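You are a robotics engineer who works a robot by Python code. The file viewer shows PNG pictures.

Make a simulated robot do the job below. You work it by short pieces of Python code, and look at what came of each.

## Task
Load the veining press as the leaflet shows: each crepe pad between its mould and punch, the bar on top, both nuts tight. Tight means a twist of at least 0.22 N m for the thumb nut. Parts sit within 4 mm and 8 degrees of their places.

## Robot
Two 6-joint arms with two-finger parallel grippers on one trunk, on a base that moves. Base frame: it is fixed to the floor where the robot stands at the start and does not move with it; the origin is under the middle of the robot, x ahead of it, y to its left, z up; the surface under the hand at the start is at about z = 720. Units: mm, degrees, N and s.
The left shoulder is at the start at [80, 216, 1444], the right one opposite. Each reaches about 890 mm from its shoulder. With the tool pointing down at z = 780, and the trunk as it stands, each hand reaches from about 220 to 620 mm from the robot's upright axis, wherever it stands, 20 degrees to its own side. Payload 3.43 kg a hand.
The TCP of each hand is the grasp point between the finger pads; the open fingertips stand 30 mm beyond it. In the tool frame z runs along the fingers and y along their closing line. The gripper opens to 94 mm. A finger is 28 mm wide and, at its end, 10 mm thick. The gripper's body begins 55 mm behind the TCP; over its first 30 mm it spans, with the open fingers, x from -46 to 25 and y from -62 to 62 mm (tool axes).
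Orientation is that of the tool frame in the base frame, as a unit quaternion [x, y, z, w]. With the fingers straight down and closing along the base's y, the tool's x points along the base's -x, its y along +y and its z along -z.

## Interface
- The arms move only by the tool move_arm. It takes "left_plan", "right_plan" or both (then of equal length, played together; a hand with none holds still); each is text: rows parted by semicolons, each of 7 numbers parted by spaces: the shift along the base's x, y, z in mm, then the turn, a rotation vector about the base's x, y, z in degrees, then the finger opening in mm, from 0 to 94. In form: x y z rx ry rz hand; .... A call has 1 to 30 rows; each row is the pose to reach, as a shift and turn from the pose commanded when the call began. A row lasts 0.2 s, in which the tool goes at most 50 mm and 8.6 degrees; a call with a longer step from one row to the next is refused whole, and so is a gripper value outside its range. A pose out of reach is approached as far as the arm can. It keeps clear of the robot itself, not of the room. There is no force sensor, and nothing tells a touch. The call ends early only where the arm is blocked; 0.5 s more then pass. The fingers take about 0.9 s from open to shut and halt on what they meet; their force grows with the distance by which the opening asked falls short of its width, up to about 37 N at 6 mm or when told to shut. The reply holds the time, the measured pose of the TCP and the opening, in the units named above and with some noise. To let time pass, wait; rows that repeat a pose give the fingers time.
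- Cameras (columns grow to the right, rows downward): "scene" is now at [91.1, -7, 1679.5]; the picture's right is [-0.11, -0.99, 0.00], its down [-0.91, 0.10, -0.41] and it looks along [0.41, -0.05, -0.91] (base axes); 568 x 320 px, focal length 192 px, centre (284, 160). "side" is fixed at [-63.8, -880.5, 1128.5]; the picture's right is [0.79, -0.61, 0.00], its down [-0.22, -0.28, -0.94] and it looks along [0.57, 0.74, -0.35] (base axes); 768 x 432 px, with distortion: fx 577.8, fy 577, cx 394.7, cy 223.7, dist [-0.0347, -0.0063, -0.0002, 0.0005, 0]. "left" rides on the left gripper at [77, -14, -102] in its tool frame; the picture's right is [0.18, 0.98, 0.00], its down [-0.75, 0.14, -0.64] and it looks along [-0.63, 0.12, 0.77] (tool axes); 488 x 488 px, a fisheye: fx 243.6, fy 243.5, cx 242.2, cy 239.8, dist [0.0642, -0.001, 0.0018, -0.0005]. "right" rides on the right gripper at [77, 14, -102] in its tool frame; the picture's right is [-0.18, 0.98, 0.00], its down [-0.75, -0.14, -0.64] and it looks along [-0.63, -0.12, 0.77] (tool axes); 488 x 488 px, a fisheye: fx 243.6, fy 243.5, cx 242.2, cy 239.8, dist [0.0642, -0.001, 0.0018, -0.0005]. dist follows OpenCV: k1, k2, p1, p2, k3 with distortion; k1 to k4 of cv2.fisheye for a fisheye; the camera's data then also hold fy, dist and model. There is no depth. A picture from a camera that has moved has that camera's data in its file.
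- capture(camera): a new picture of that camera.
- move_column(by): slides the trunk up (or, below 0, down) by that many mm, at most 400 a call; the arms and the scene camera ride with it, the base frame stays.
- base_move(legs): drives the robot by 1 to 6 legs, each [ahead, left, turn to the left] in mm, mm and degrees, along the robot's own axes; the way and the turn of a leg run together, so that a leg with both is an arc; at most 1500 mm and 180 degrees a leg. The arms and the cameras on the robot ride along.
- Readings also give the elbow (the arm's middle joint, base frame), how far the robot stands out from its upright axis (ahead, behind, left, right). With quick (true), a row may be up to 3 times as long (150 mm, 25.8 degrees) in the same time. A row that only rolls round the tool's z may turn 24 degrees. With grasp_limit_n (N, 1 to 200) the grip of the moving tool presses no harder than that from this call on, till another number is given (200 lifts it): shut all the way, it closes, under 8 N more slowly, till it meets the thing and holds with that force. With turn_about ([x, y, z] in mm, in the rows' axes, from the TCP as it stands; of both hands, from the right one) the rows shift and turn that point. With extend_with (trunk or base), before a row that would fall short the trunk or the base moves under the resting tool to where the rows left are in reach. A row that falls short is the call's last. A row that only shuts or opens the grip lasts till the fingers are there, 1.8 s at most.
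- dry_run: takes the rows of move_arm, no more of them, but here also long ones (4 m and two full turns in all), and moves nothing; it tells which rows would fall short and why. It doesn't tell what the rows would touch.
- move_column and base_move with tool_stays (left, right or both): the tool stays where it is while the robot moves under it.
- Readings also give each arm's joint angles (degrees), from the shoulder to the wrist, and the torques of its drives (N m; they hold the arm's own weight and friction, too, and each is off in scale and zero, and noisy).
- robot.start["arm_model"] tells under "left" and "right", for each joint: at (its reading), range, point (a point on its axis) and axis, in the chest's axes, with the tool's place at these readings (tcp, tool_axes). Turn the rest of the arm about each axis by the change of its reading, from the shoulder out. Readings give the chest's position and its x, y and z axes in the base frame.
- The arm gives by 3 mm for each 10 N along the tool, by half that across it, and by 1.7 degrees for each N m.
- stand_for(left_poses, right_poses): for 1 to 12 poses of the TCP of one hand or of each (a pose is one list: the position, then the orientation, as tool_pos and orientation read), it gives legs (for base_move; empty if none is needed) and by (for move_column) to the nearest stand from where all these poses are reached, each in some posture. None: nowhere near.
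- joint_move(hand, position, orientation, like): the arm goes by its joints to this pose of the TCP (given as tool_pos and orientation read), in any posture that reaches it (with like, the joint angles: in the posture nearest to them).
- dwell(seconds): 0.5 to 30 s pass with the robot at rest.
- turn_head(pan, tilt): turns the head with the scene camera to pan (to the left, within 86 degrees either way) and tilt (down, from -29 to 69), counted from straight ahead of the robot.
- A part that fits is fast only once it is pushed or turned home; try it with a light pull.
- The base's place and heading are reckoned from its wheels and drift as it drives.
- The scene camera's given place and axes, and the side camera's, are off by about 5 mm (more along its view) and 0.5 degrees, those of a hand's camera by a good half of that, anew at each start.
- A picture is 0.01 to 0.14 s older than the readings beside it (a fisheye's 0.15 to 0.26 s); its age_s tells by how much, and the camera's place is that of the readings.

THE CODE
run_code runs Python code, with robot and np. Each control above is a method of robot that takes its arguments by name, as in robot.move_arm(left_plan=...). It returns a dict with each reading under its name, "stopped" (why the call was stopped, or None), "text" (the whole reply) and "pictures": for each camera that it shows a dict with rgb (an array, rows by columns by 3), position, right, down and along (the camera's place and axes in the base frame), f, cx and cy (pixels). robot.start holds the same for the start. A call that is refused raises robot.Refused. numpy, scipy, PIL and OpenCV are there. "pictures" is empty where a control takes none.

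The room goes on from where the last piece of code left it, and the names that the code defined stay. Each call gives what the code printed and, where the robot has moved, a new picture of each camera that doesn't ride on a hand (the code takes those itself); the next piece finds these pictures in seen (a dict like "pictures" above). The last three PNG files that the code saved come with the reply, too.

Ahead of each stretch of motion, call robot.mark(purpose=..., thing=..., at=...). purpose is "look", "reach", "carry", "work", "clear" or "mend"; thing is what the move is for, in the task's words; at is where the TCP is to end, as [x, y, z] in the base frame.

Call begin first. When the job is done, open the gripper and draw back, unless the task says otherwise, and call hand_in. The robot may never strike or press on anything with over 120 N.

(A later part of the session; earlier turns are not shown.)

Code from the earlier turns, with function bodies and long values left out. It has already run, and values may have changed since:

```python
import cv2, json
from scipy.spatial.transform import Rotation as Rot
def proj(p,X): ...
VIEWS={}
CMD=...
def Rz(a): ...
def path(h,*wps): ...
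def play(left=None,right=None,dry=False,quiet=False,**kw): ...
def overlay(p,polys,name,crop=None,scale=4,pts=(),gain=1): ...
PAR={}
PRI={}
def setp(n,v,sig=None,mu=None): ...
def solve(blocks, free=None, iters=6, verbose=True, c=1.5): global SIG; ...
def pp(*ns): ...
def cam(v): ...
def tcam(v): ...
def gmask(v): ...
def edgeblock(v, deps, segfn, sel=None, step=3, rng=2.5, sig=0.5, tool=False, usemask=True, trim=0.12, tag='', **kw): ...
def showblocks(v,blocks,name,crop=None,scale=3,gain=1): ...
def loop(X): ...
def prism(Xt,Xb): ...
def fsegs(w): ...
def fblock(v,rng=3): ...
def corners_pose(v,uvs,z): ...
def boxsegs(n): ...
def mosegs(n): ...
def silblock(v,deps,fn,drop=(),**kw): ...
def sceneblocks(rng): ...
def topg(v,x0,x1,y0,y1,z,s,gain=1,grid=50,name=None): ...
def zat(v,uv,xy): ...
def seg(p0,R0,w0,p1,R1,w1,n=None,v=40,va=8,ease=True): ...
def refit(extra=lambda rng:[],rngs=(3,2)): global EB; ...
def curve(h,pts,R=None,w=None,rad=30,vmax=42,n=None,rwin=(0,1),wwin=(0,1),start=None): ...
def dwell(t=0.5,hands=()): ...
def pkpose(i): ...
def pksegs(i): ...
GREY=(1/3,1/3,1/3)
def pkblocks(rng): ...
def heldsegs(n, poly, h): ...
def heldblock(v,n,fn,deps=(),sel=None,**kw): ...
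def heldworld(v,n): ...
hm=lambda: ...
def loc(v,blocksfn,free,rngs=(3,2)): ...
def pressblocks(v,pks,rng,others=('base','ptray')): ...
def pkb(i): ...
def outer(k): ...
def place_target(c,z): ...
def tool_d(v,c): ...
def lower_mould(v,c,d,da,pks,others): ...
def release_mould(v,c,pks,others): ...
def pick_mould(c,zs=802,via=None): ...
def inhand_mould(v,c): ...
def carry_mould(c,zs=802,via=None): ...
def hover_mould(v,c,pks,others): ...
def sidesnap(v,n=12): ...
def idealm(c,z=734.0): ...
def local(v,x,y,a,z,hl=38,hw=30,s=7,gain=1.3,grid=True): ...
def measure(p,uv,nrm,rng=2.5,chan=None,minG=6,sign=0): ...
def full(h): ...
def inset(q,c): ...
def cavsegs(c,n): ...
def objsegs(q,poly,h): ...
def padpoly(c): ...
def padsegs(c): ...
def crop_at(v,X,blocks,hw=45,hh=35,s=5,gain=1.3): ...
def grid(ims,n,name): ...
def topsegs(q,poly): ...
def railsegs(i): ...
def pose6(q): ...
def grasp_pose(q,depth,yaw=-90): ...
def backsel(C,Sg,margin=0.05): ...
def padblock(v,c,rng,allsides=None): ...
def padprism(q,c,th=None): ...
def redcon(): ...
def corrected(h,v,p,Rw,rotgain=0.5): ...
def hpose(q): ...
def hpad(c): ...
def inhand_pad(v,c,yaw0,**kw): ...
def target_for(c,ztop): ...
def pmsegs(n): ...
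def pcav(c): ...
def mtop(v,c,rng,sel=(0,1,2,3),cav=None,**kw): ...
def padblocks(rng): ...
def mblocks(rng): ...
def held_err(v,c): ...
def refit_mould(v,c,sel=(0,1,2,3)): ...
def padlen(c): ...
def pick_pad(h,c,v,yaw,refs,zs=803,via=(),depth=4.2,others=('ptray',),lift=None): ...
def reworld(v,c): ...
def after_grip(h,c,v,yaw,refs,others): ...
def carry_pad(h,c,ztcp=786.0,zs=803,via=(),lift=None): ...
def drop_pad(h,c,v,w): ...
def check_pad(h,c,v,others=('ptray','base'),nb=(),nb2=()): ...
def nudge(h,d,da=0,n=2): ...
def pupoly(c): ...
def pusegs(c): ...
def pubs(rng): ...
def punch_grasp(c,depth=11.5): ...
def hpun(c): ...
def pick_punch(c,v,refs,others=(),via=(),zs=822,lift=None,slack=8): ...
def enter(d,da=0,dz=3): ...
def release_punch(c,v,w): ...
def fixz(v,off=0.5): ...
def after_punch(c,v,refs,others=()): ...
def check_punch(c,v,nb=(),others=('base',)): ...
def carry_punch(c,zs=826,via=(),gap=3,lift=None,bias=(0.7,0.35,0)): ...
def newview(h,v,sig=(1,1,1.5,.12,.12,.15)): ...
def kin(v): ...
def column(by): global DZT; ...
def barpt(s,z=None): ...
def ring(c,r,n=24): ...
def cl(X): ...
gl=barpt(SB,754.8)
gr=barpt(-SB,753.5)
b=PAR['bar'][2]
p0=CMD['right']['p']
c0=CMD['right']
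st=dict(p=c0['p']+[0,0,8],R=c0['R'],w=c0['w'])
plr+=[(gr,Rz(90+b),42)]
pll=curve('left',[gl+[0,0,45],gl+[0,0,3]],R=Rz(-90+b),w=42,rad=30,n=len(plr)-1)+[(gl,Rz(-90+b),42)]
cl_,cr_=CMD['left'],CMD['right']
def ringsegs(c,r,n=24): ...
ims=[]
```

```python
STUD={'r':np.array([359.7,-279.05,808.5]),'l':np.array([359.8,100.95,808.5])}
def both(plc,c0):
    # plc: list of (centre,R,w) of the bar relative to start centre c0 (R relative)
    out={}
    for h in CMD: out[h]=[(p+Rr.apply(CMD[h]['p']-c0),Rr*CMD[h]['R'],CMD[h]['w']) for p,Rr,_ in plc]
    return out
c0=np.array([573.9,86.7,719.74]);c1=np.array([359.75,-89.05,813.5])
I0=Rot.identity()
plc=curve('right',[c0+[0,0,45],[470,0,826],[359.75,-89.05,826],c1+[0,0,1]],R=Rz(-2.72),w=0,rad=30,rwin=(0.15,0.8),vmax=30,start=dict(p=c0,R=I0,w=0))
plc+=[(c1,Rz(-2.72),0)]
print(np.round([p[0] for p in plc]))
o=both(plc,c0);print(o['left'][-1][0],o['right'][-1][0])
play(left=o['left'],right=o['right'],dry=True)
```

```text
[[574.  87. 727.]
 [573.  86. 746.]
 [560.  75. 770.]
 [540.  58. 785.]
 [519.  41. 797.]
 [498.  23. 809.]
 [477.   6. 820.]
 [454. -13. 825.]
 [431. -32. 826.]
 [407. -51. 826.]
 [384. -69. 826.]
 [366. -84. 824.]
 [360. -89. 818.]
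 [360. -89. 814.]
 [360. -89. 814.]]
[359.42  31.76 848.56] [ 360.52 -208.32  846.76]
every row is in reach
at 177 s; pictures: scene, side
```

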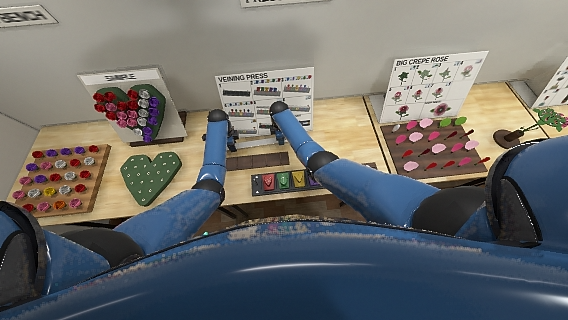

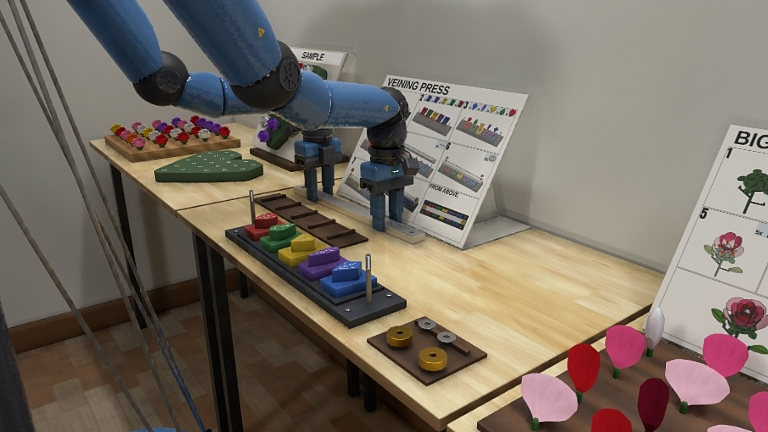

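```python
c1[2]=814.5
plc=curve('right',[c0+[0,0,45],[470,0,826],[359.75,-89.05,826],c1+[0,0,1]],R=Rz(-2.72),w=0,rad=30,rwin=(0.15,0.8),vmax=30,start=dict(p=c0,R=I0,w=0))+[(c1,Rz(-2.72),0)]
o=both(plc,c0)
robot.mark(purpose='carry',thing='bar',at=[360.5,-208.3,805.5])
r=play(left=o['left'],right=o['right'],quiet=True);dwell(0.5,['left','right'])
def check_bar(vl,vr,first=True):
    ims=[];out={}
    for h,v,n,k,oth in (('left',vl,'hl','l',('base','ptray')),('right',vr,'hr','r',('base','ntray'))):
        newview(h,v,(.8,.8,1,.08,.08,.1));fixz(v);p=VIEWS[v];m=gmask(v)
        x,y,z,_=PAR[n];pts=np.array([(a,b,c) for a in np.linspace(-30,x+21,12) for b in (y-17.5,y+17.5) for c in (z,z+16)])
        cv2.fillConvexPoly(m,cv2.convexHull(np.round(proj(tcam(v),pts)).astype(np.int32)),0)
        B=loc(v,lambda rng:pressblocks(v,{},rng,oth),['v_'+v],(3,2,2));pp('v_'+v)
        old=PAR[n].copy();PRI[n]=(old.copy(),np.array([2,2,.01,.05]))
        B+=loc(v,lambda rng:[edgeblock(v,[n],lambda:ringsegs(PAR[n][:3],PAR[n][3]),tool=True,usemask=False,rng=rng,step=1.5,minG=8,chan=GREY)],[n],(2.5,2));print(n,PAR[n],'was',old)
        pos,Rt=cam(v)['T'];hb=pos+Rt.apply(PAR[n][:3]+[0,0,15.74]);out[k]=STUD[k]-hb
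        print(h,'tcp',pos,'kin',kin(v)[:3].mean(0),'cmd',CMD[h]['p'],'stud-hole',out[k])
        u=np.round(proj(tcam(v),PAR[n][:3])).astype(int)
        ims.append((showblocks(v,B,None,(90,0,410,260),2.2),overlay(cam(v),[cl(ring(STUD[k],3.2)),cl(ring(hb,5.3))],None,(u[0]-22,u[1]-22,u[0]+22,u[1]+22),16,gain=1.3)))
    grid([i[0] for i in ims],2,'b.png');grid([i[1] for i in ims],2,'a.png');return out
e=check_bar('L27','R51')
```

```text
TEXT ["left joints allow a turn about the tool's z of: [110.0, -220.0]", "right joints allow a turn about the tool's z of: [260.0, -80.0]"]
t 181.0 stopped None chest [1.0, -0.2, 1332.0]
left [360.8, 29.5, 847.2] [ -0.25  -0.13 -89.84] w 32.0 j [-33.5, -1.5, 0.0, 113.1, 0.2, -111.6, -56.4] tq [1.08, 8.44, 0.53, 5.75, 0.27, -0.39, -0.44]
right [361.0, -207.4, 846.8] [-0.25  0.   90.  ] w 31.8 j [-1.9, -10.4, 0.0, 122.1, -0.2, -111.5, -88.1] tq [0.35, 7.73, -0.27, 8.06, 0.37, 0.14, -0.02]
v_L27 [ 0.42 -0.9   0.23 -0.05  0.23  0.19] +- [0.18 0.21 0.02 0.07 0.06 0.05]
hl [70.35  0.07 19.44  5.43] was [70.29  0.28 19.44  5.42]
left tcp [360.66  29.54 848.31] kin [360.19  29.61 847.38] cmd [359.42  31.76 849.56] stud-hole [-0.4   1.22 -4.3 ]
v_R51 [-0.24 -0.53  0.65 -0.04  0.01 -0.01] +- [0.2  0.21 0.02 0.07 0.08 0.06]
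hr [72.88  0.03 18.8   5.37] was [72.86 -0.32 18.8   5.36]
right tcp [ 360.59 -208.28  847.96] kin [ 360.76 -207.21  847.39] cmd [ 360.52 -208.32  847.76] stud-hole [-0.94  2.23 -5.18]
at 181 s; pictures: scene, side, b.png, a.png
```

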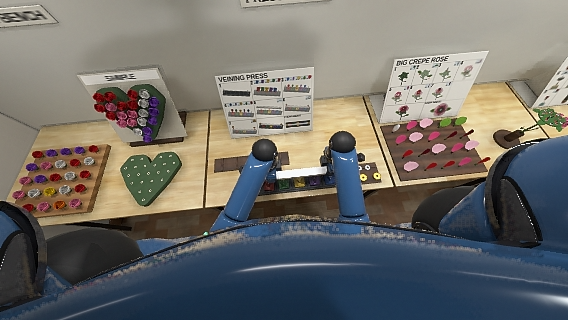

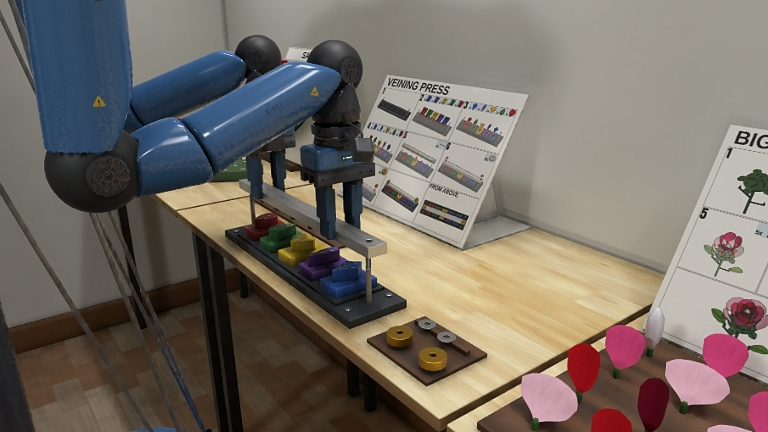

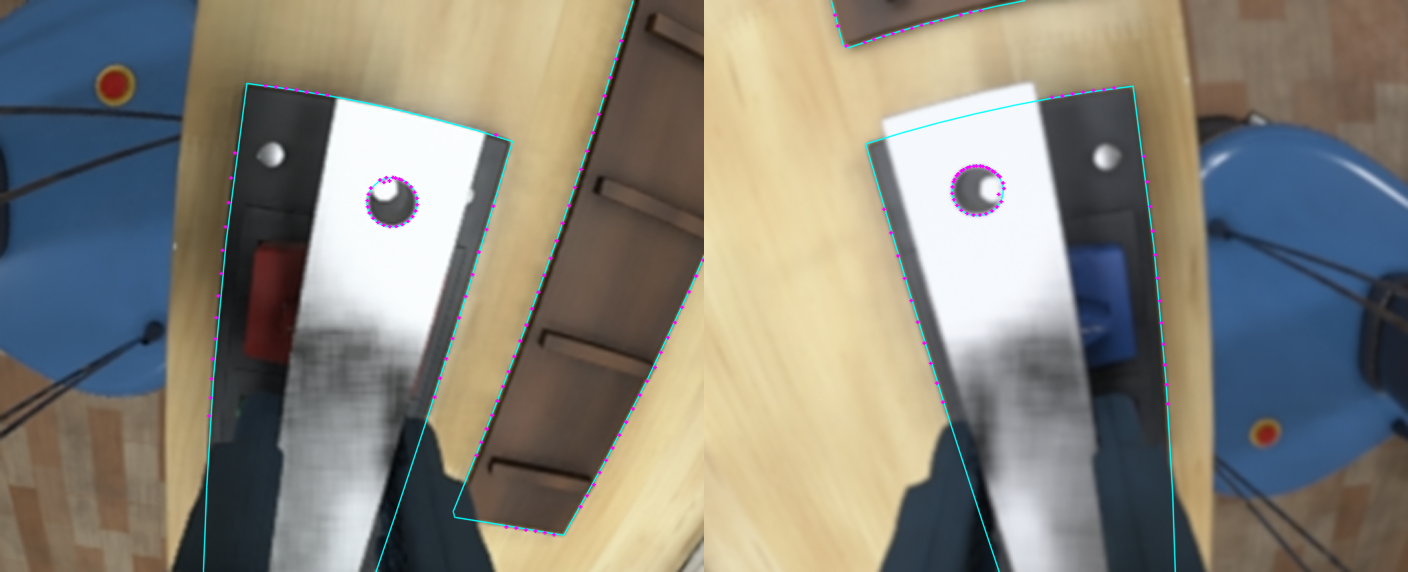

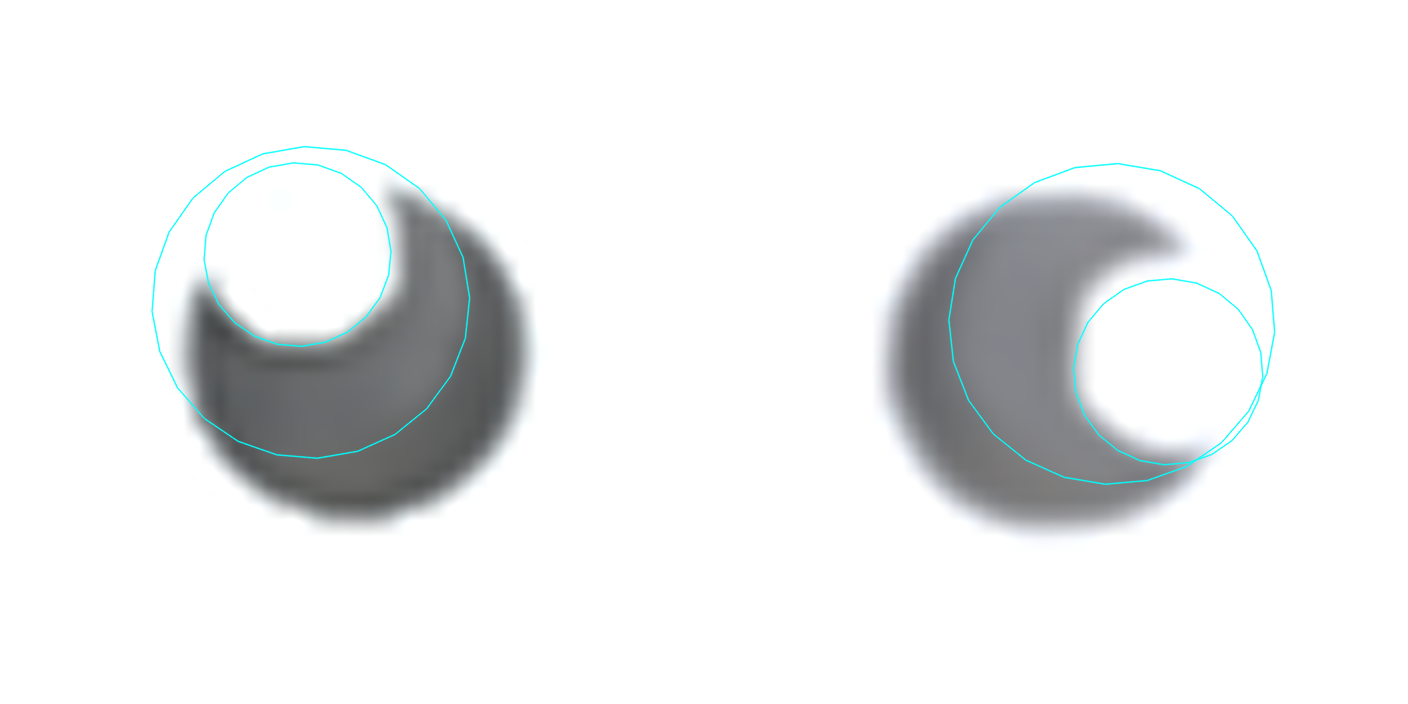

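```python
def down2(dl,dr,dz,n):
    return dict(left=path('left',dict(p=CMD['left']['p']+[*dl,-0.7],n=1),dict(p=CMD['left']['p']+[*dl,-1.5],n=1),dict(p=CMD['left']['p']+[*dl,-dz],n=n,ease=False),dict(n=1)),
      right=path('right',dict(p=CMD['right']['p']+[*dr,-0.7],n=1),dict(p=CMD['right']['p']+[*dr,-1.5],n=1),dict(p=CMD['right']['p']+[*dr,-dz],n=n,ease=False),dict(n=1)))
r=play(**down2((-0.4,1.3),(-0.8,1.3),11.5,4))
e=check_bar('L28','R52')
```

```text
t 182.7 stopped None chest [1.0, -0.2, 1332.0]
left [360.6, 31.1, 835.6] [ -0.13   0.   -89.92] w 32.0 j [-33.5, -2.1, 0.0, 111.7, 0.0, -109.7, -56.5] tq [1.55, 8.14, 0.4, 6.06, -0.24, -0.74, -0.46]
right [359.3, -205.6, 834.9] [-0.25 -0.13 90.  ] w 31.8 j [-2.0, -11.0, 0.0, 120.4, 0.0, -109.2, -88.0] tq [1.2, 7.18, -0.2, 8.01, -0.47, 0.18, 0.02]
 cmd [359.   33.1 838.1] [  0.     0.   -90.16] err [ 1.6 -2.  -2.5]
 cmd [ 359.7 -207.   836.3] [ 0.    0.   89.84] err [-0.4  1.4 -1.4]
TEXT ["left joints allow a turn about the tool's z of: [110.0, -220.0]", "right joints allow a turn about the tool's z of: [260.0, -80.0]"]
v_L28 [ 0.1  -0.34  0.46 -0.02  0.19  0.11] +- [0.17 0.18 0.02 0.07 0.06 0.05]
hl [70.31  0.09 19.44  5.4 ] was [70.35  0.07 19.44  5.43]
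left tcp [359.89  31.51 837.11] kin [360.03  31.2  836.26] cmd [359.02  33.06 838.06] stud-hole [ 0.23 -0.85  6.63]
v_R52 [-0.21  0.19  0.47 -0.03  0.   -0.02] +- [0.19 0.19 0.02 0.07 0.08 0.07]
hr [72.9   0.04 18.8   5.37] was [72.88  0.03 18.8   5.37]
right tcp [ 359.56 -206.15  836.01] kin [ 359.68 -205.68  835.32] cmd [ 359.72 -207.02  836.26] stud-hole [ 0.07 -0.01  7.05]
at 183 s; pictures: scene, side, b.png, a.png
```

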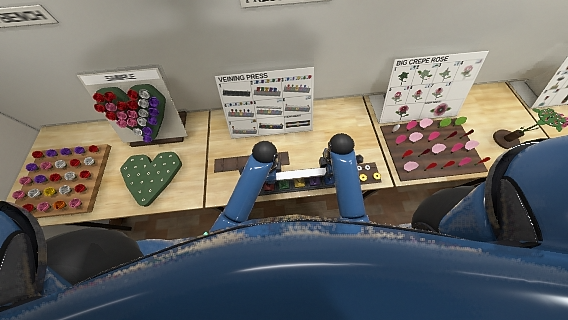

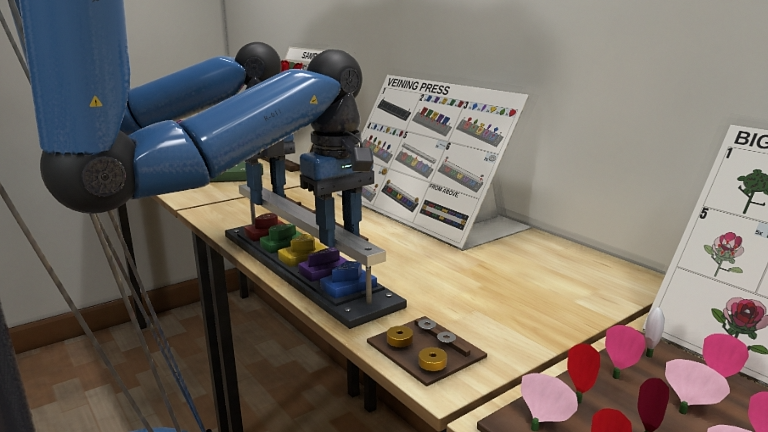

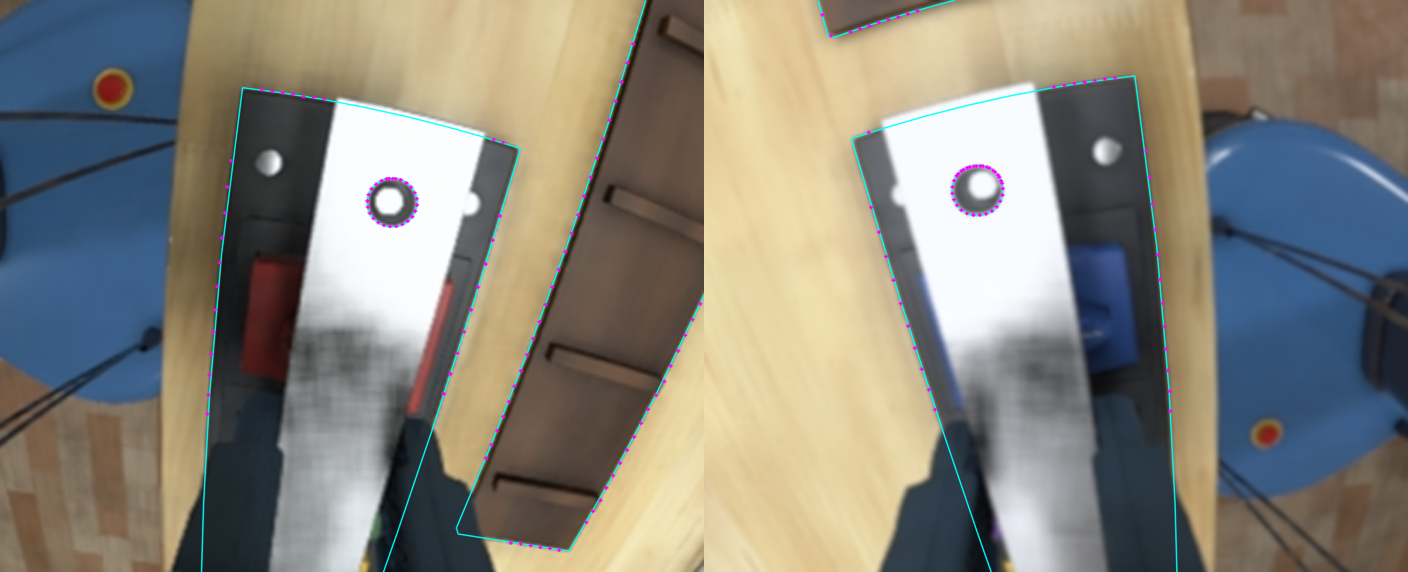

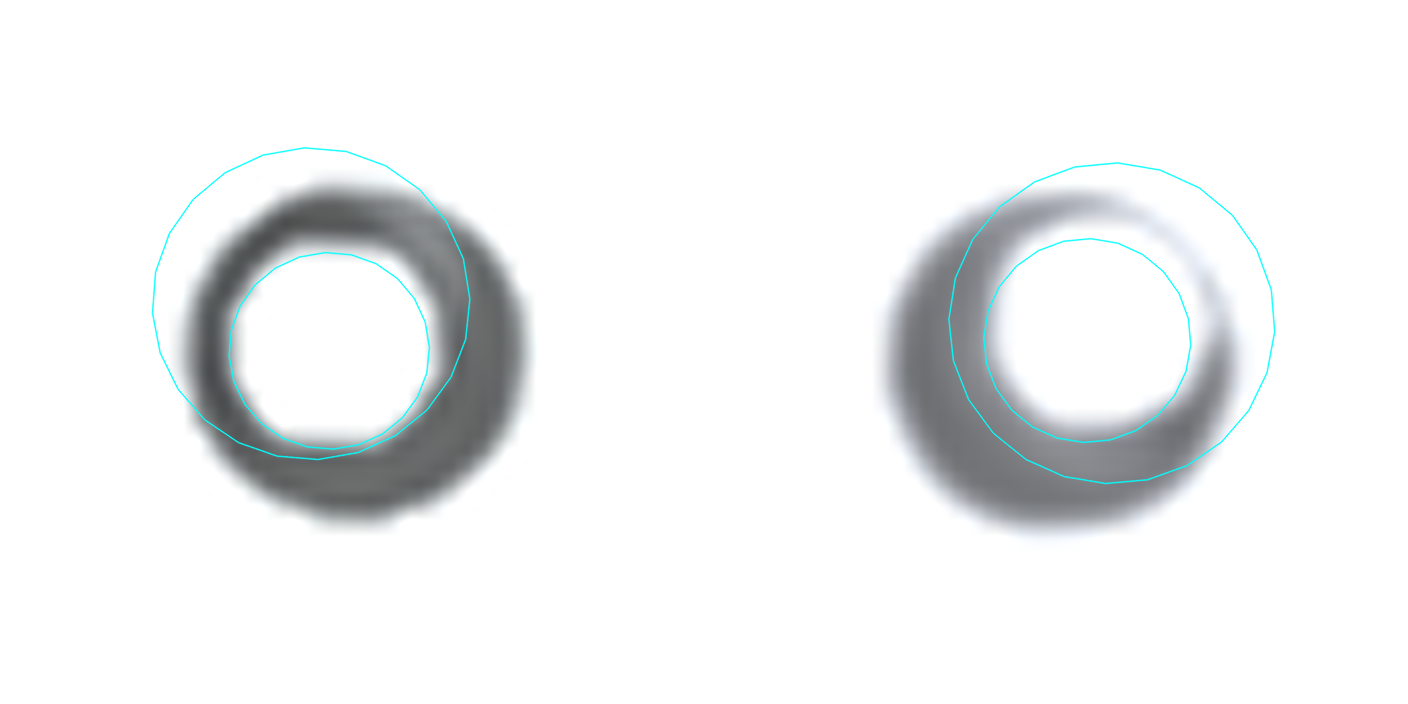

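```python
r=play(left=path('left',dict(p=CMD['left']['p']+[0.1,-0.5,-26],n=5),dict(p=CMD['left']['p']+[0.1,-0.5,-30],n=2,ease=False),dict(n=1)),right=path('right',dict(p=CMD['right']['p']+[0,-0.5,-26],n=5),dict(p=CMD['right']['p']+[0,-0.5,-29.7],n=2,ease=False),dict(n=1)))
e=check_bar('L29','R53')
```

```text
t 184.4 stopped None chest [0.1, -0.4, 1332.2]
left [359.7, 30.6, 806.4] [  0.     0.13 -90.16] w 32.0 j [-33.4, -2.8, 0.0, 107.2, 0.0, -104.4, -56.8] tq [3.29, 5.8, 0.43, 5.0, -0.79, -0.25, -0.32]
right [358.4, -206.0, 806.6] [-0.25 -0.25 89.68] w 31.8 j [-1.9, -11.9, 0.0, 116.0, 0.1, -103.8, -87.8] tq [0.95, 4.58, -0.36, 6.97, -0.95, -0.27, -0.1]
 cmd [359.1  32.6 808.1] [  0.     0.   -90.16] err [ 0.6 -2.  -1.7]
 cmd [ 359.7 -207.5  806.6] [ 0.    0.   89.84] err [-1.3  1.5  0. ]
TEXT ["left joints allow a turn about the tool's z of: [110.0, -230.0]", "right joints allow a turn about the tool's z of: [260.0, -80.0]"]
v_L29 [ 1.   -0.26  1.11 -0.08  0.19  0.09] +- [0.13 0.14 0.02 0.06 0.05 0.05]
hl [70.17  0.06 19.44  5.5 ] was [70.31  0.09 19.44  5.4 ]
left tcp [360.66  31.13 808.35] kin [359.77  31.14 807.81] cmd [359.12  32.56 808.06] stud-hole [-0.85 -0.32 35.39]
v_R53 [ 0.05  0.2   0.57 -0.05 -0.02  0.04] +- [0.15 0.15 0.02 0.08 0.08 0.07]
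hr [72.83 -0.15 18.8   5.46] was [72.9   0.04 18.8   5.37]
right tcp [ 359.29 -206.57  807.16] kin [ 358.73 -205.98  806.68] cmd [ 359.72 -207.52  806.56] stud-hole [ 0.4   0.33 35.93]
at 184 s; pictures: scene, side, b.png, a.png
```

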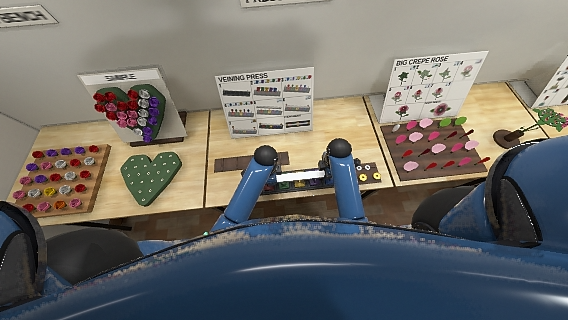

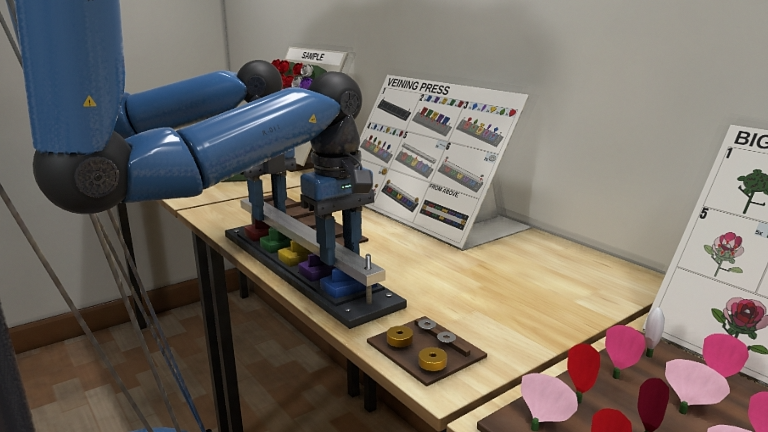

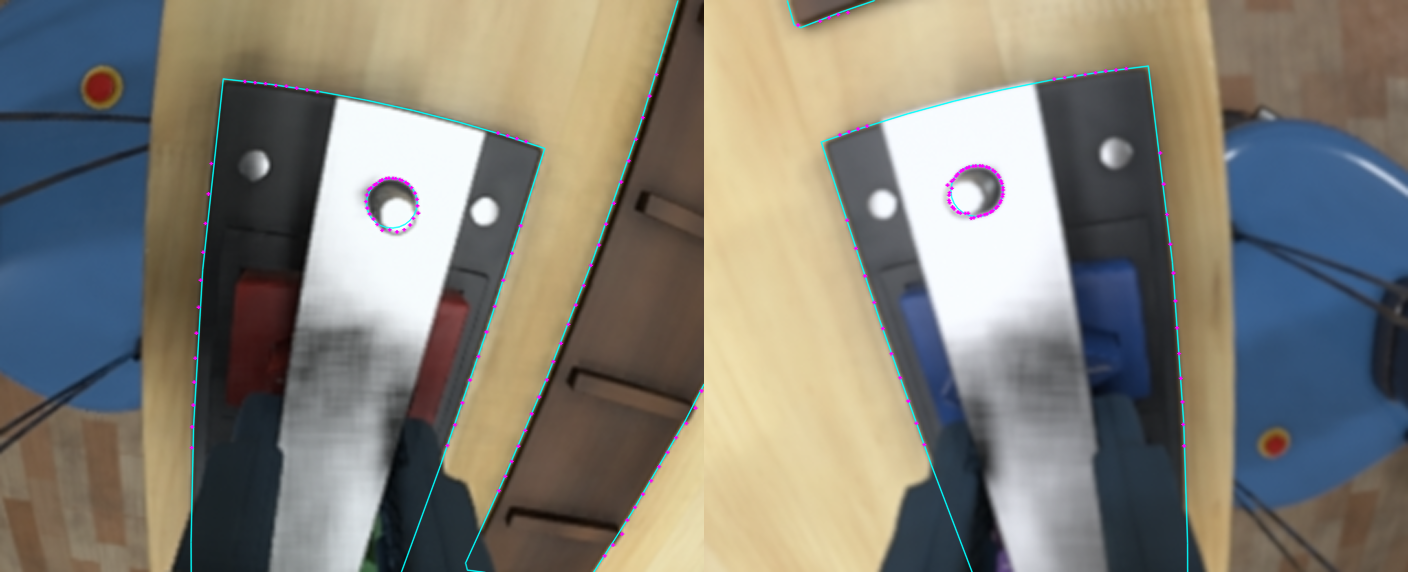

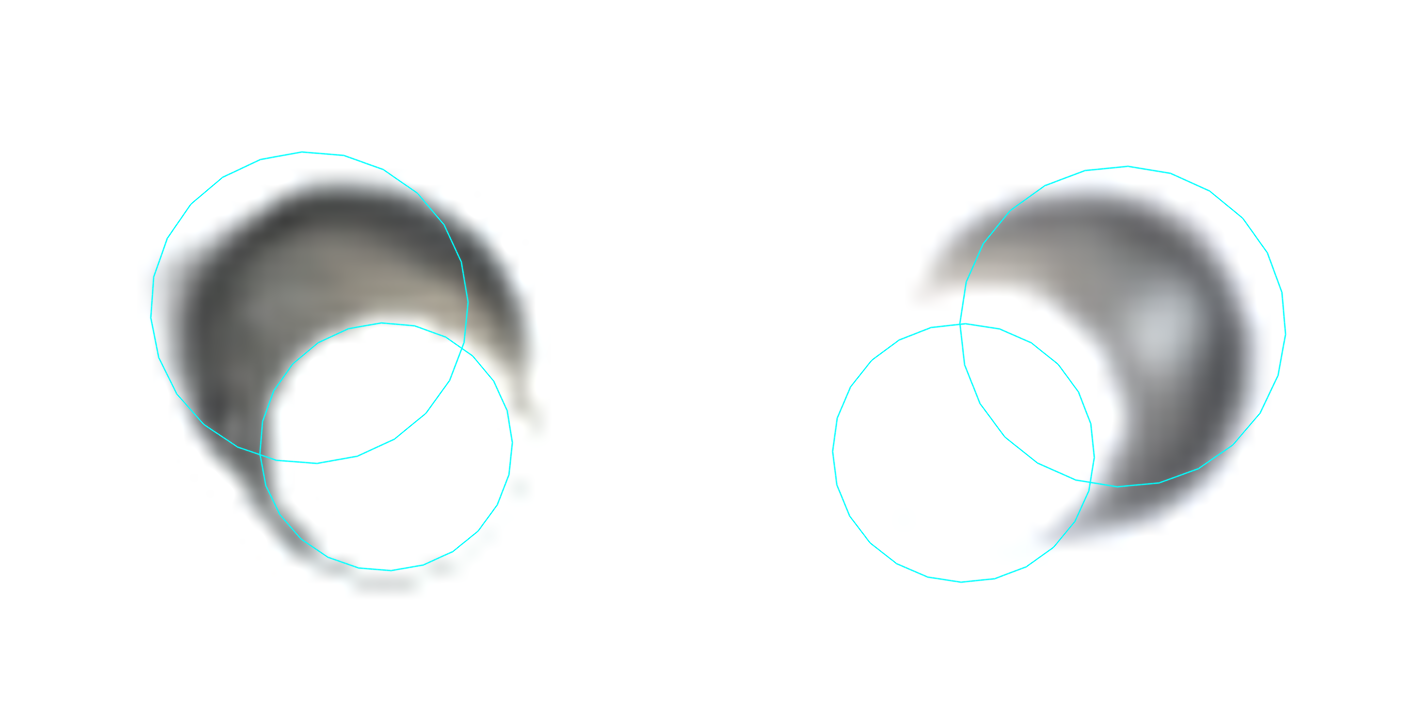

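```python
cand=[]
for v in VIEWS:
    if VIEWS[v]['cam'] in ('left','right'):
        c=cam(v);P=np.array([362,-400,735.]);u=proj(c,P);d=np.linalg.norm(P-c['position'])
        if 0<u[0]<488 and 0<u[1]<300 and d<300 and gmask(v)[int(u[1]),int(u[0])]: cand.append((round(d),v,np.round(c['position']),np.round(u)))
for c in sorted(cand,key=lambda x:x[0]): print(c)
vs=[c[1] for c in sorted(cand,key=lambda x:x[0])][:6]
ims=[]
for v in vs:
    u=np.round(proj(cam(v),[362,-405,735])).astype(int);x0=int(np.clip(u[0]-70,0,348));y0=int(np.clip(u[1]-70,0,348))
    ims.append(overlay(cam(v),[],None,(x0,y0,x0+140,y0+140),3.5))
grid(ims,3,'a.png')
u=np.round(proj(cam('DR48'),[362,-405,735])).astype(int)
overlay(cam('DR48'),[],'b.png',(u[0]-60,u[1]-40,u[0]+60,u[1]+40),10);
```

```text
(179, 'R4', array([ 474., -462.,  861.]), array([432., 168.]))
(216, 'R12', array([ 477., -534.,  859.]), array([424., 241.]))
(217, 'R3', array([ 468., -457.,  915.]), array([389., 129.]))
(224, 'R2', array([ 327., -433.,  953.]), array([253., 122.]))
(276, 'R1', array([ 214., -381.,  967.]), array([251., 209.]))
at 184 s; pictures: a.png, b.png
```

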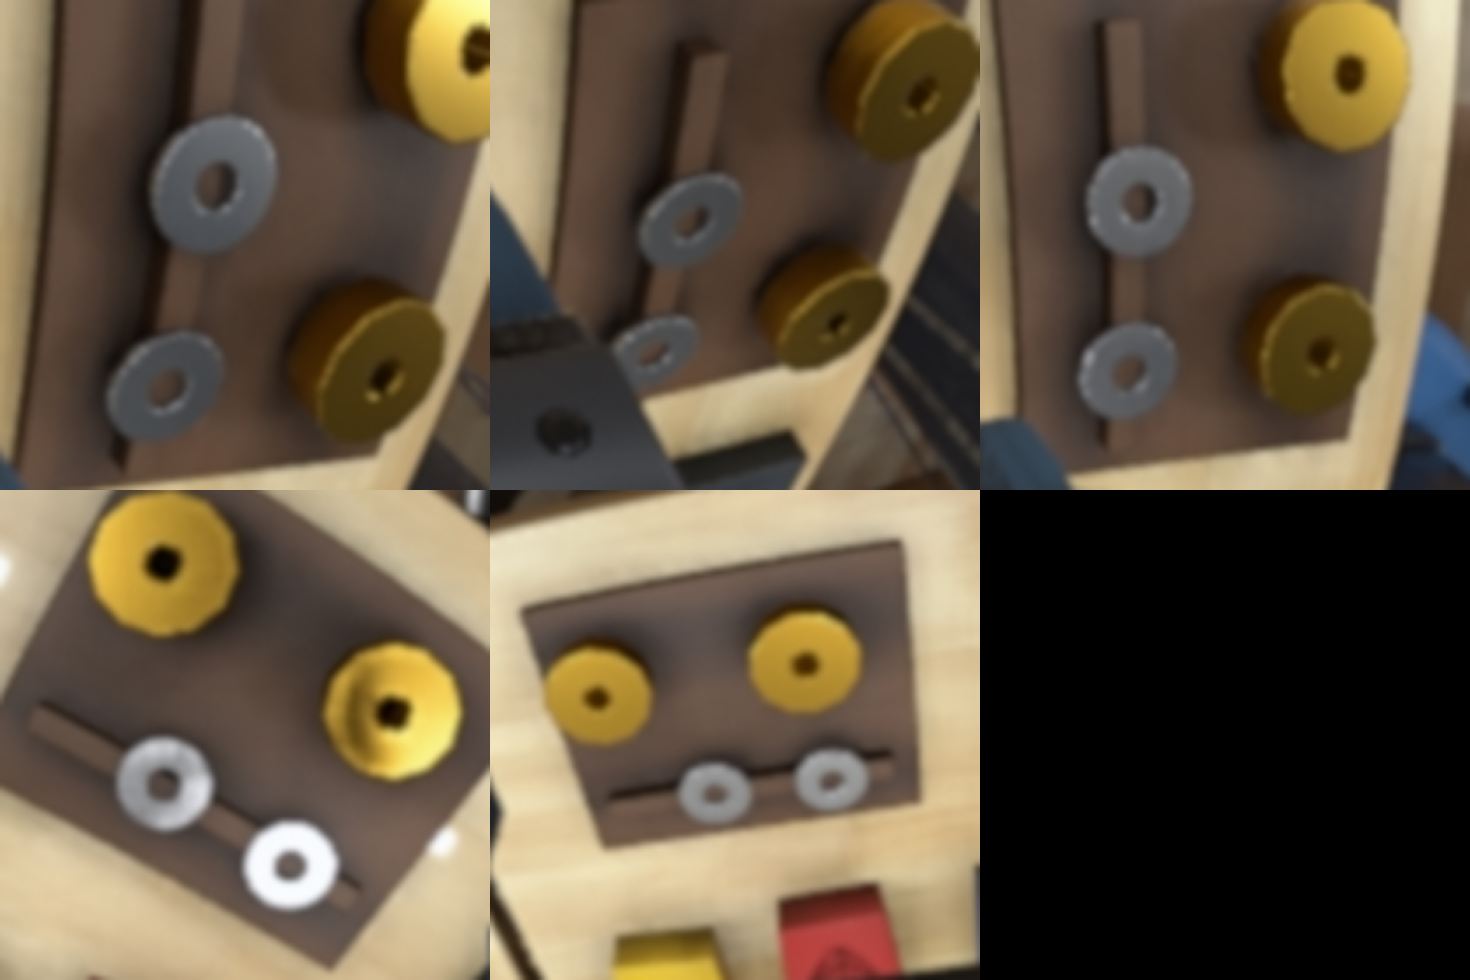

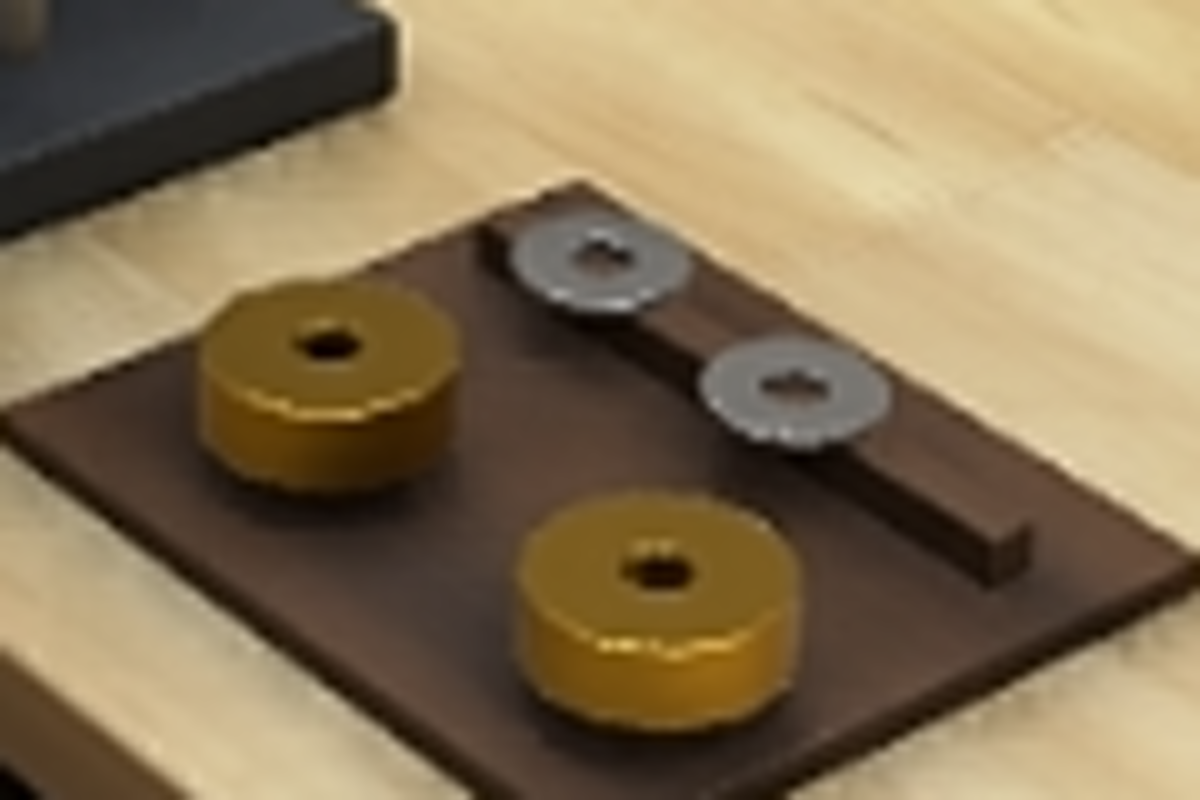

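```python
vs=['R4','R12','R3','R2','R1','DR48']
setp('w1',[385.4,-376.6,733.8],[3,3,3]);setp('w2',[383.9,-416.4,733.8],[3,3,3]);setp('wd',[13,4.5,2],[1,1,.7])
setp('n1',[337,-379.6,741],[3,3,3]);setp('n2',[336.5,-443.7,741],[3,3,3]);setp('nd',[18,4.3,16],[1,1,1])
def cylsegs(c,r,h,n=24): c=np.array(c,float);return prism(ring(c,r,n),ring(c-[0,0,h],r,n))
def wblocks(v,rng,items=('w1','w2','n1','n2')):
    B=[]
    for k in items:
        d=k[0]+'d'
        B.append(silblock(v,[k,d],lambda k=k,d=d:cylsegs(PAR[k],PAR[d][0],PAR[d][2]),rng=rng,step=2,minG=5,tag=k))
        B.append(edgeblock(v,[k,d],lambda k=k,d=d:ringsegs(PAR[k],PAR[d][1],12),rng=min(rng,1.5),step=2,minG=5,sig=1.0,tag=k+'h'))
    return B
for rng in (3,2,1.5):
    B=[b for v in vs for b in wblocks(v,rng)]
    solve(B,free=['w1','w2','wd','n1','n2','nd'])
for k in ['w1','w2','wd','n1','n2','nd']: pp(k)
ims=[]
for v in vs:
    u=np.round(proj(cam(v),[362,-405,735])).astype(int);x0=int(np.clip(u[0]-60,0,368));y0=int(np.clip(u[1]-60,0,312))
    ims.append(showblocks(v,B,None,(x0,y0,x0+120,y0+120),4))
grid(ims,3,'a.png')
```

```text
median |r| 0.5246269028879019 n 983
median |r| 0.4937306896283425 n 987
median |r| 0.4833743543248354 n 980
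w1 [ 385.39 -376.79  735.76] +- [0.07 0.07 0.12]
w2 [ 383.61 -416.48  735.67] +- [0.06 0.05 0.1 ]
wd [11.91  4.43  0.95] +- [0.04 0.09 0.15]
n1 [ 336.78 -380.02  741.88] +- [0.07 0.07 0.09]
n2 [ 336.04 -444.04  742.16] +- [0.06 0.05 0.1 ]
nd [16.2   4.33 16.87] +- [0.04 0.1  0.13]
at 184 s; pictures: a.png
```

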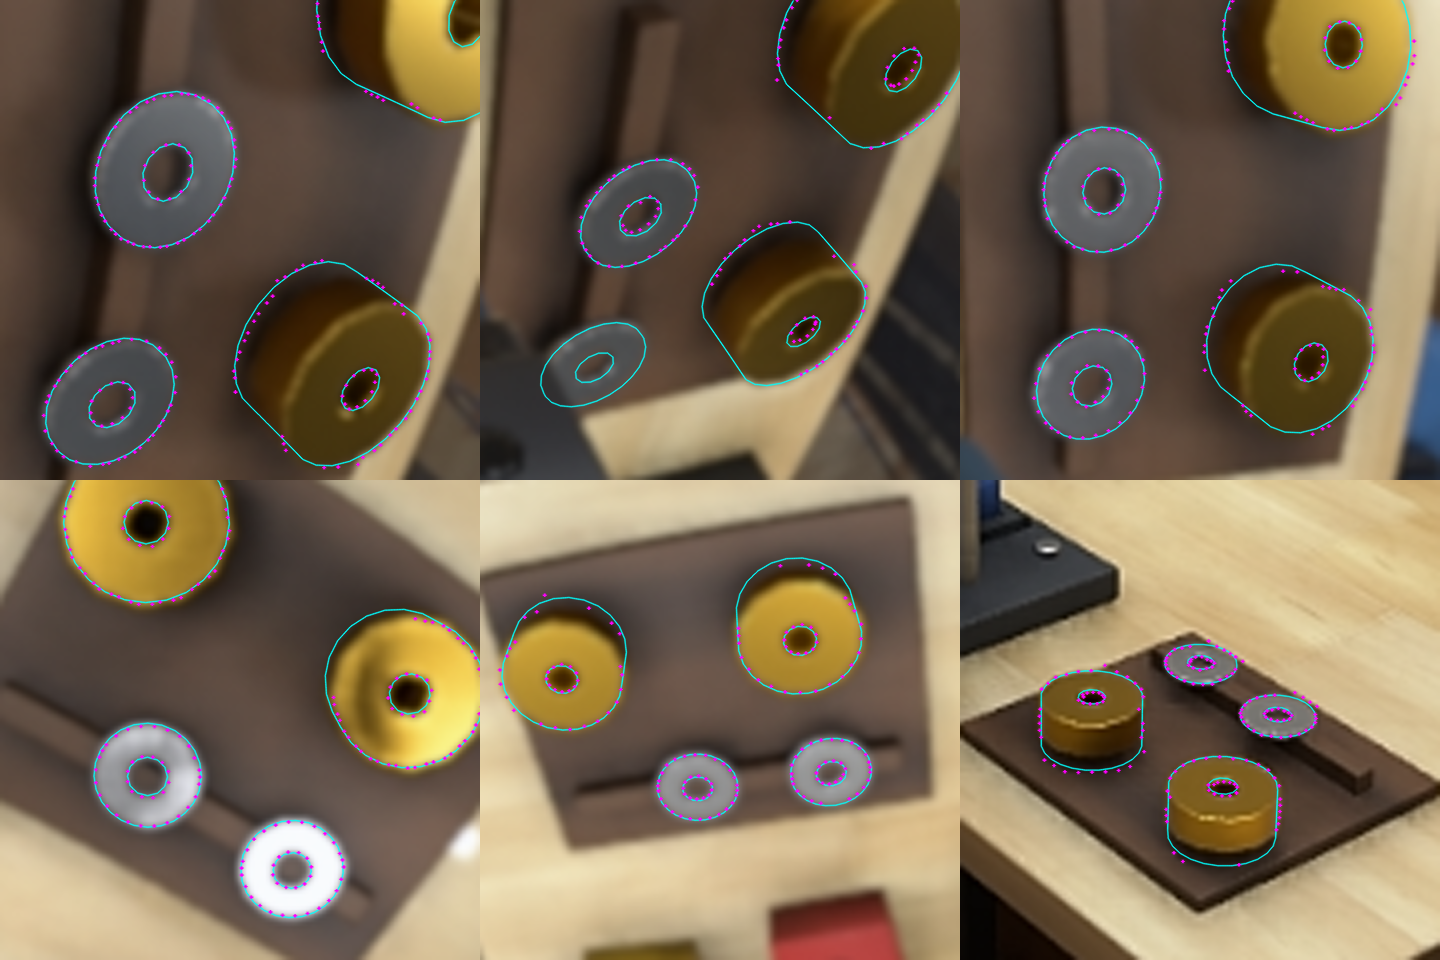

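```python
WZ=761.0
def wgrasp(k): return np.array([PAR[k][0],PAR[k][1],WZ])
robot.mark(purpose='clear',thing='bar',at=list(CMD['right']['p']+[0,0,25]))
r=play(left=path('left',dict(w=42,n=1),dict(n=1)),right=path('right',dict(w=42,n=1),dict(n=1)),quiet=True)
g=wgrasp('w1');p0=CMD['right']['p'];q0=CMD['left']['p']
plr=curve('right',[[p0[0],p0[1],848],[372,-305,848],[g[0],g[1],815],g+[0,0,12]],R=Rz(90),w=32,rad=20,wwin=(0.55,0.85),vmax=34)
pll=curve('left',[[q0[0],q0[1],852],[366,130,854],[380,290,860]],R=Rz(-90),w=42,rad=20,n=len(plr))
print(np.round([p[0] for p in plr]),np.round([p[0] for p in pll]))
t=play(left=pll,right=plr,dry=True)
if 'every row is in reach' in t:
    robot.mark(purpose='reach',thing='washer',at=list(g))
    r=play(left=pll,right=plr+[plr[-1]])
    newview('right','R54',(.8,.8,1,.08,.08,.1));fixz('R54');sidesnap('DR54')
    B=loc('R54',lambda rng:wblocks('R54',rng)+pressblocks('R54',{},rng,('ntray',)),['v_R54'],(3,2,2));pp('v_R54');print(cam('R54')['T'][0],kin('R54'))
    showblocks('R54',B,'a.png',(130,60,400,290),4,1.2)
```

```text
TEXT ["left joints allow a turn about the tool's z of: [110.0, -230.0]", "right joints allow a turn about the tool's z of: [260.0, -80.0]"]
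[[ 360. -208.  814.]
 [ 360. -208.  833.]
 [ 363. -232.  848.]
 [ 367. -262.  848.]
 [ 370. -292.  848.]
 [ 375. -321.  840.]
 [ 380. -348.  828.]
 [ 384. -372.  811.]
 [ 385. -377.  788.]
 [ 385. -377.  776.]
 [ 385. -377.  773.]] [[359.  33. 817.]
 [359.  34. 840.]
 [361.  65. 853.]
 [364. 101. 853.]
 [367. 137. 854.]
 [370. 173. 856.]
 [373. 209. 857.]
 [376. 245. 858.]
 [378. 272. 859.]
 [380. 286. 860.]
 [380. 290. 860.]]
every row is in reach
t 188.0 stopped None chest [0.6, -0.2, 1332.0]
left [380.3, 289.7, 857.8] [ -0.13   0.13 -90.16] w 41.8 j [13.6, -5.3, 0.0, 119.1, 0.0, -113.9, -103.8] tq [1.32, 7.47, 0.54, 5.76, 0.16, 0.06, -0.17]
right [388.2, -377.4, 773.9] [ 0.25 -0.13 89.84] w 31.7 j [27.8, -1.4, 0.0, 99.8, 0.2, -98.4, -117.6] tq [-0.14, 8.22, -0.3, 7.07, 0.04, 0.0, -0.01]
 cmd [380. 290. 860.] [  0.   0. -90.] err [ 0.3 -0.3 -2.2]
 cmd [ 385.4 -376.8  773. ] [ 0.  0. 90.] err [ 2.8 -0.6  0.9]
TEXT ["left joints allow a turn about the tool's z of: [60.0, -270.0]", "right joints allow a turn about the tool's z of: [290.0, -50.0]"]
v_R54 [-0.14 -0.6   1.33 -0.05  0.16  0.  ] +- [0.07 0.06 0.02 0.06 0.06 0.04]
[ 386.83 -377.71  774.8 ] [[ 388.2  -377.4   773.9 ]
 [ 388.   -378.08  775.07]
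 [ 388.26 -377.14  774.82]
 [ 385.39 -376.79  773.  ]]
at 188 s; pictures: scene, side, a.png
```

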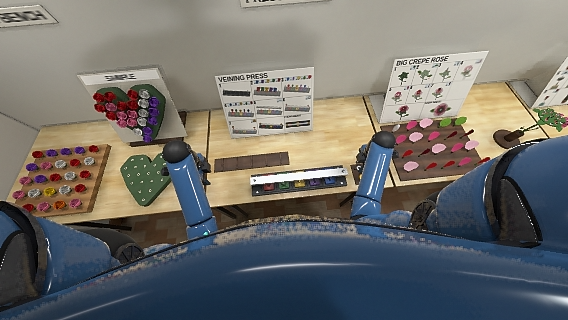

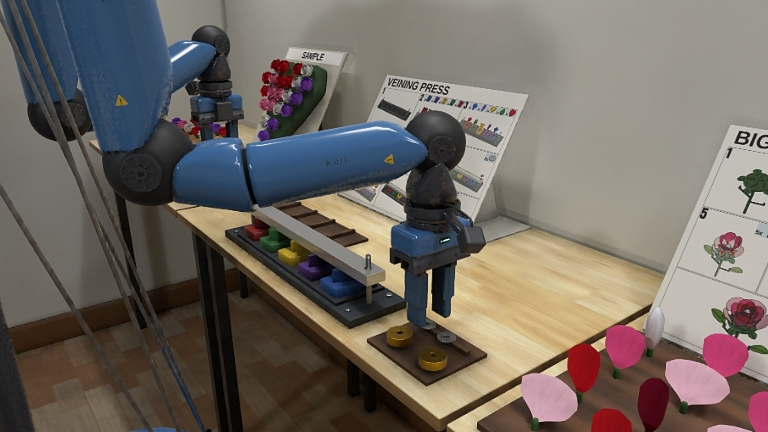

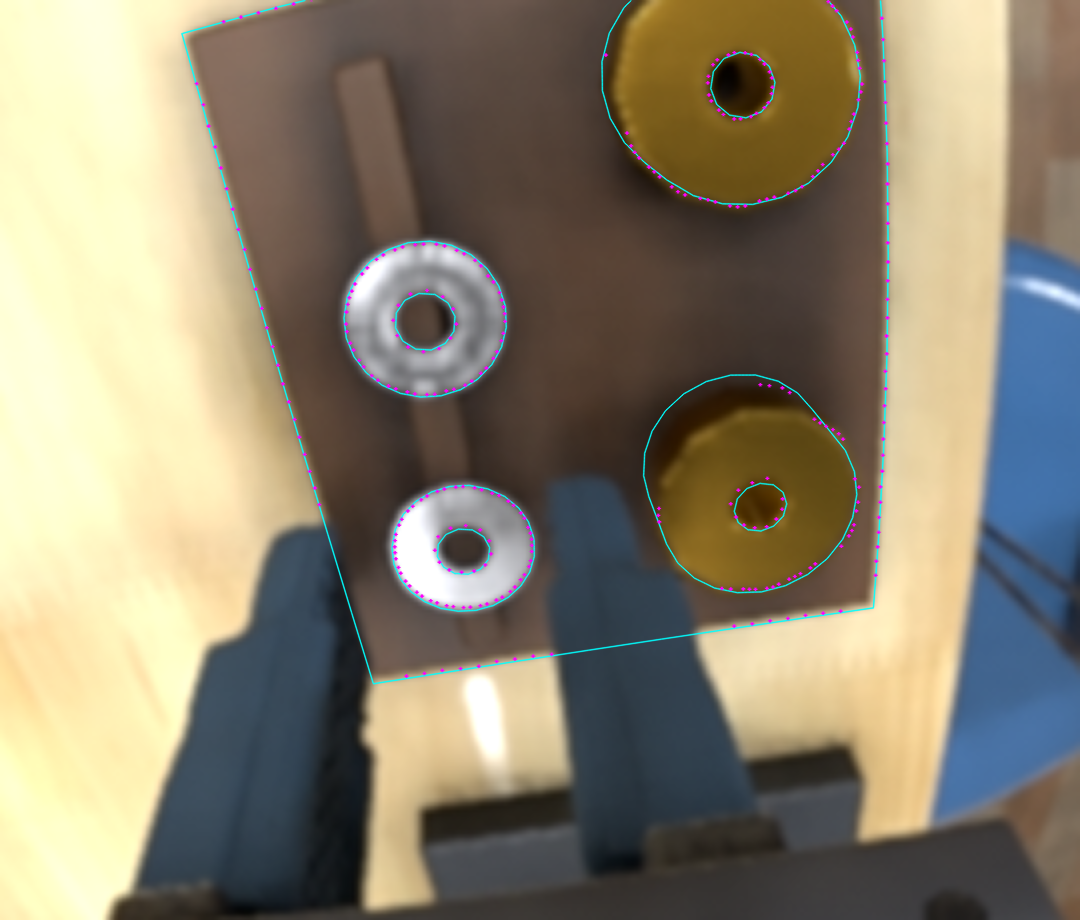

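```python
r=play(right=path('right',dict(p=CMD['right']['p']+[-1.1,0.6,-12.8],n=4),dict(w=29,n=1)))
def wlook(v,items=('w1','w2','n1','n2')):
    newview('right',v,(.8,.8,1,.08,.08,.1));fixz(v)
    B=loc(v,lambda rng:wblocks(v,rng,items)+pressblocks(v,{},rng,('ntray',)),['v_'+v],(3,2,2));pp('v_'+v);print(cam(v)['T'][0],kin(v))
    showblocks(v,B,'a.png',(150,80,370,280),4.5,1.2)
wlook('R55')
```

```text
t 189.9 stopped None chest [0.6, -0.1, 1332.0]
right [385.7, -375.0, 762.0] [ 0.25 -0.13 89.84] w 28.8 j [27.8, -1.9, 0.0, 98.0, 0.2, -96.2, -117.6] tq [0.13, 8.47, -0.16, 6.84, 0.09, 0.01, -0.04]
 cmd [ 384.3 -376.2  760.2] [ 0.  0. 90.] err [1.4 1.2 1.8]
TEXT ["right joints allow a turn about the tool's z of: [290.0, -50.0]"]
v_R55 [ 0.11 -0.39  0.7   0.08 -0.06 -0.03] +- [0.05 0.04 0.02 0.05 0.06 0.04]
[ 385.09 -376.09  761.58] [[ 385.7  -375.    762.  ]
 [ 384.98 -376.22  760.13]
 [ 385.26 -375.56  761.75]
 [ 384.29 -376.19  760.2 ]]
at 190 s; pictures: scene, side, a.png
```

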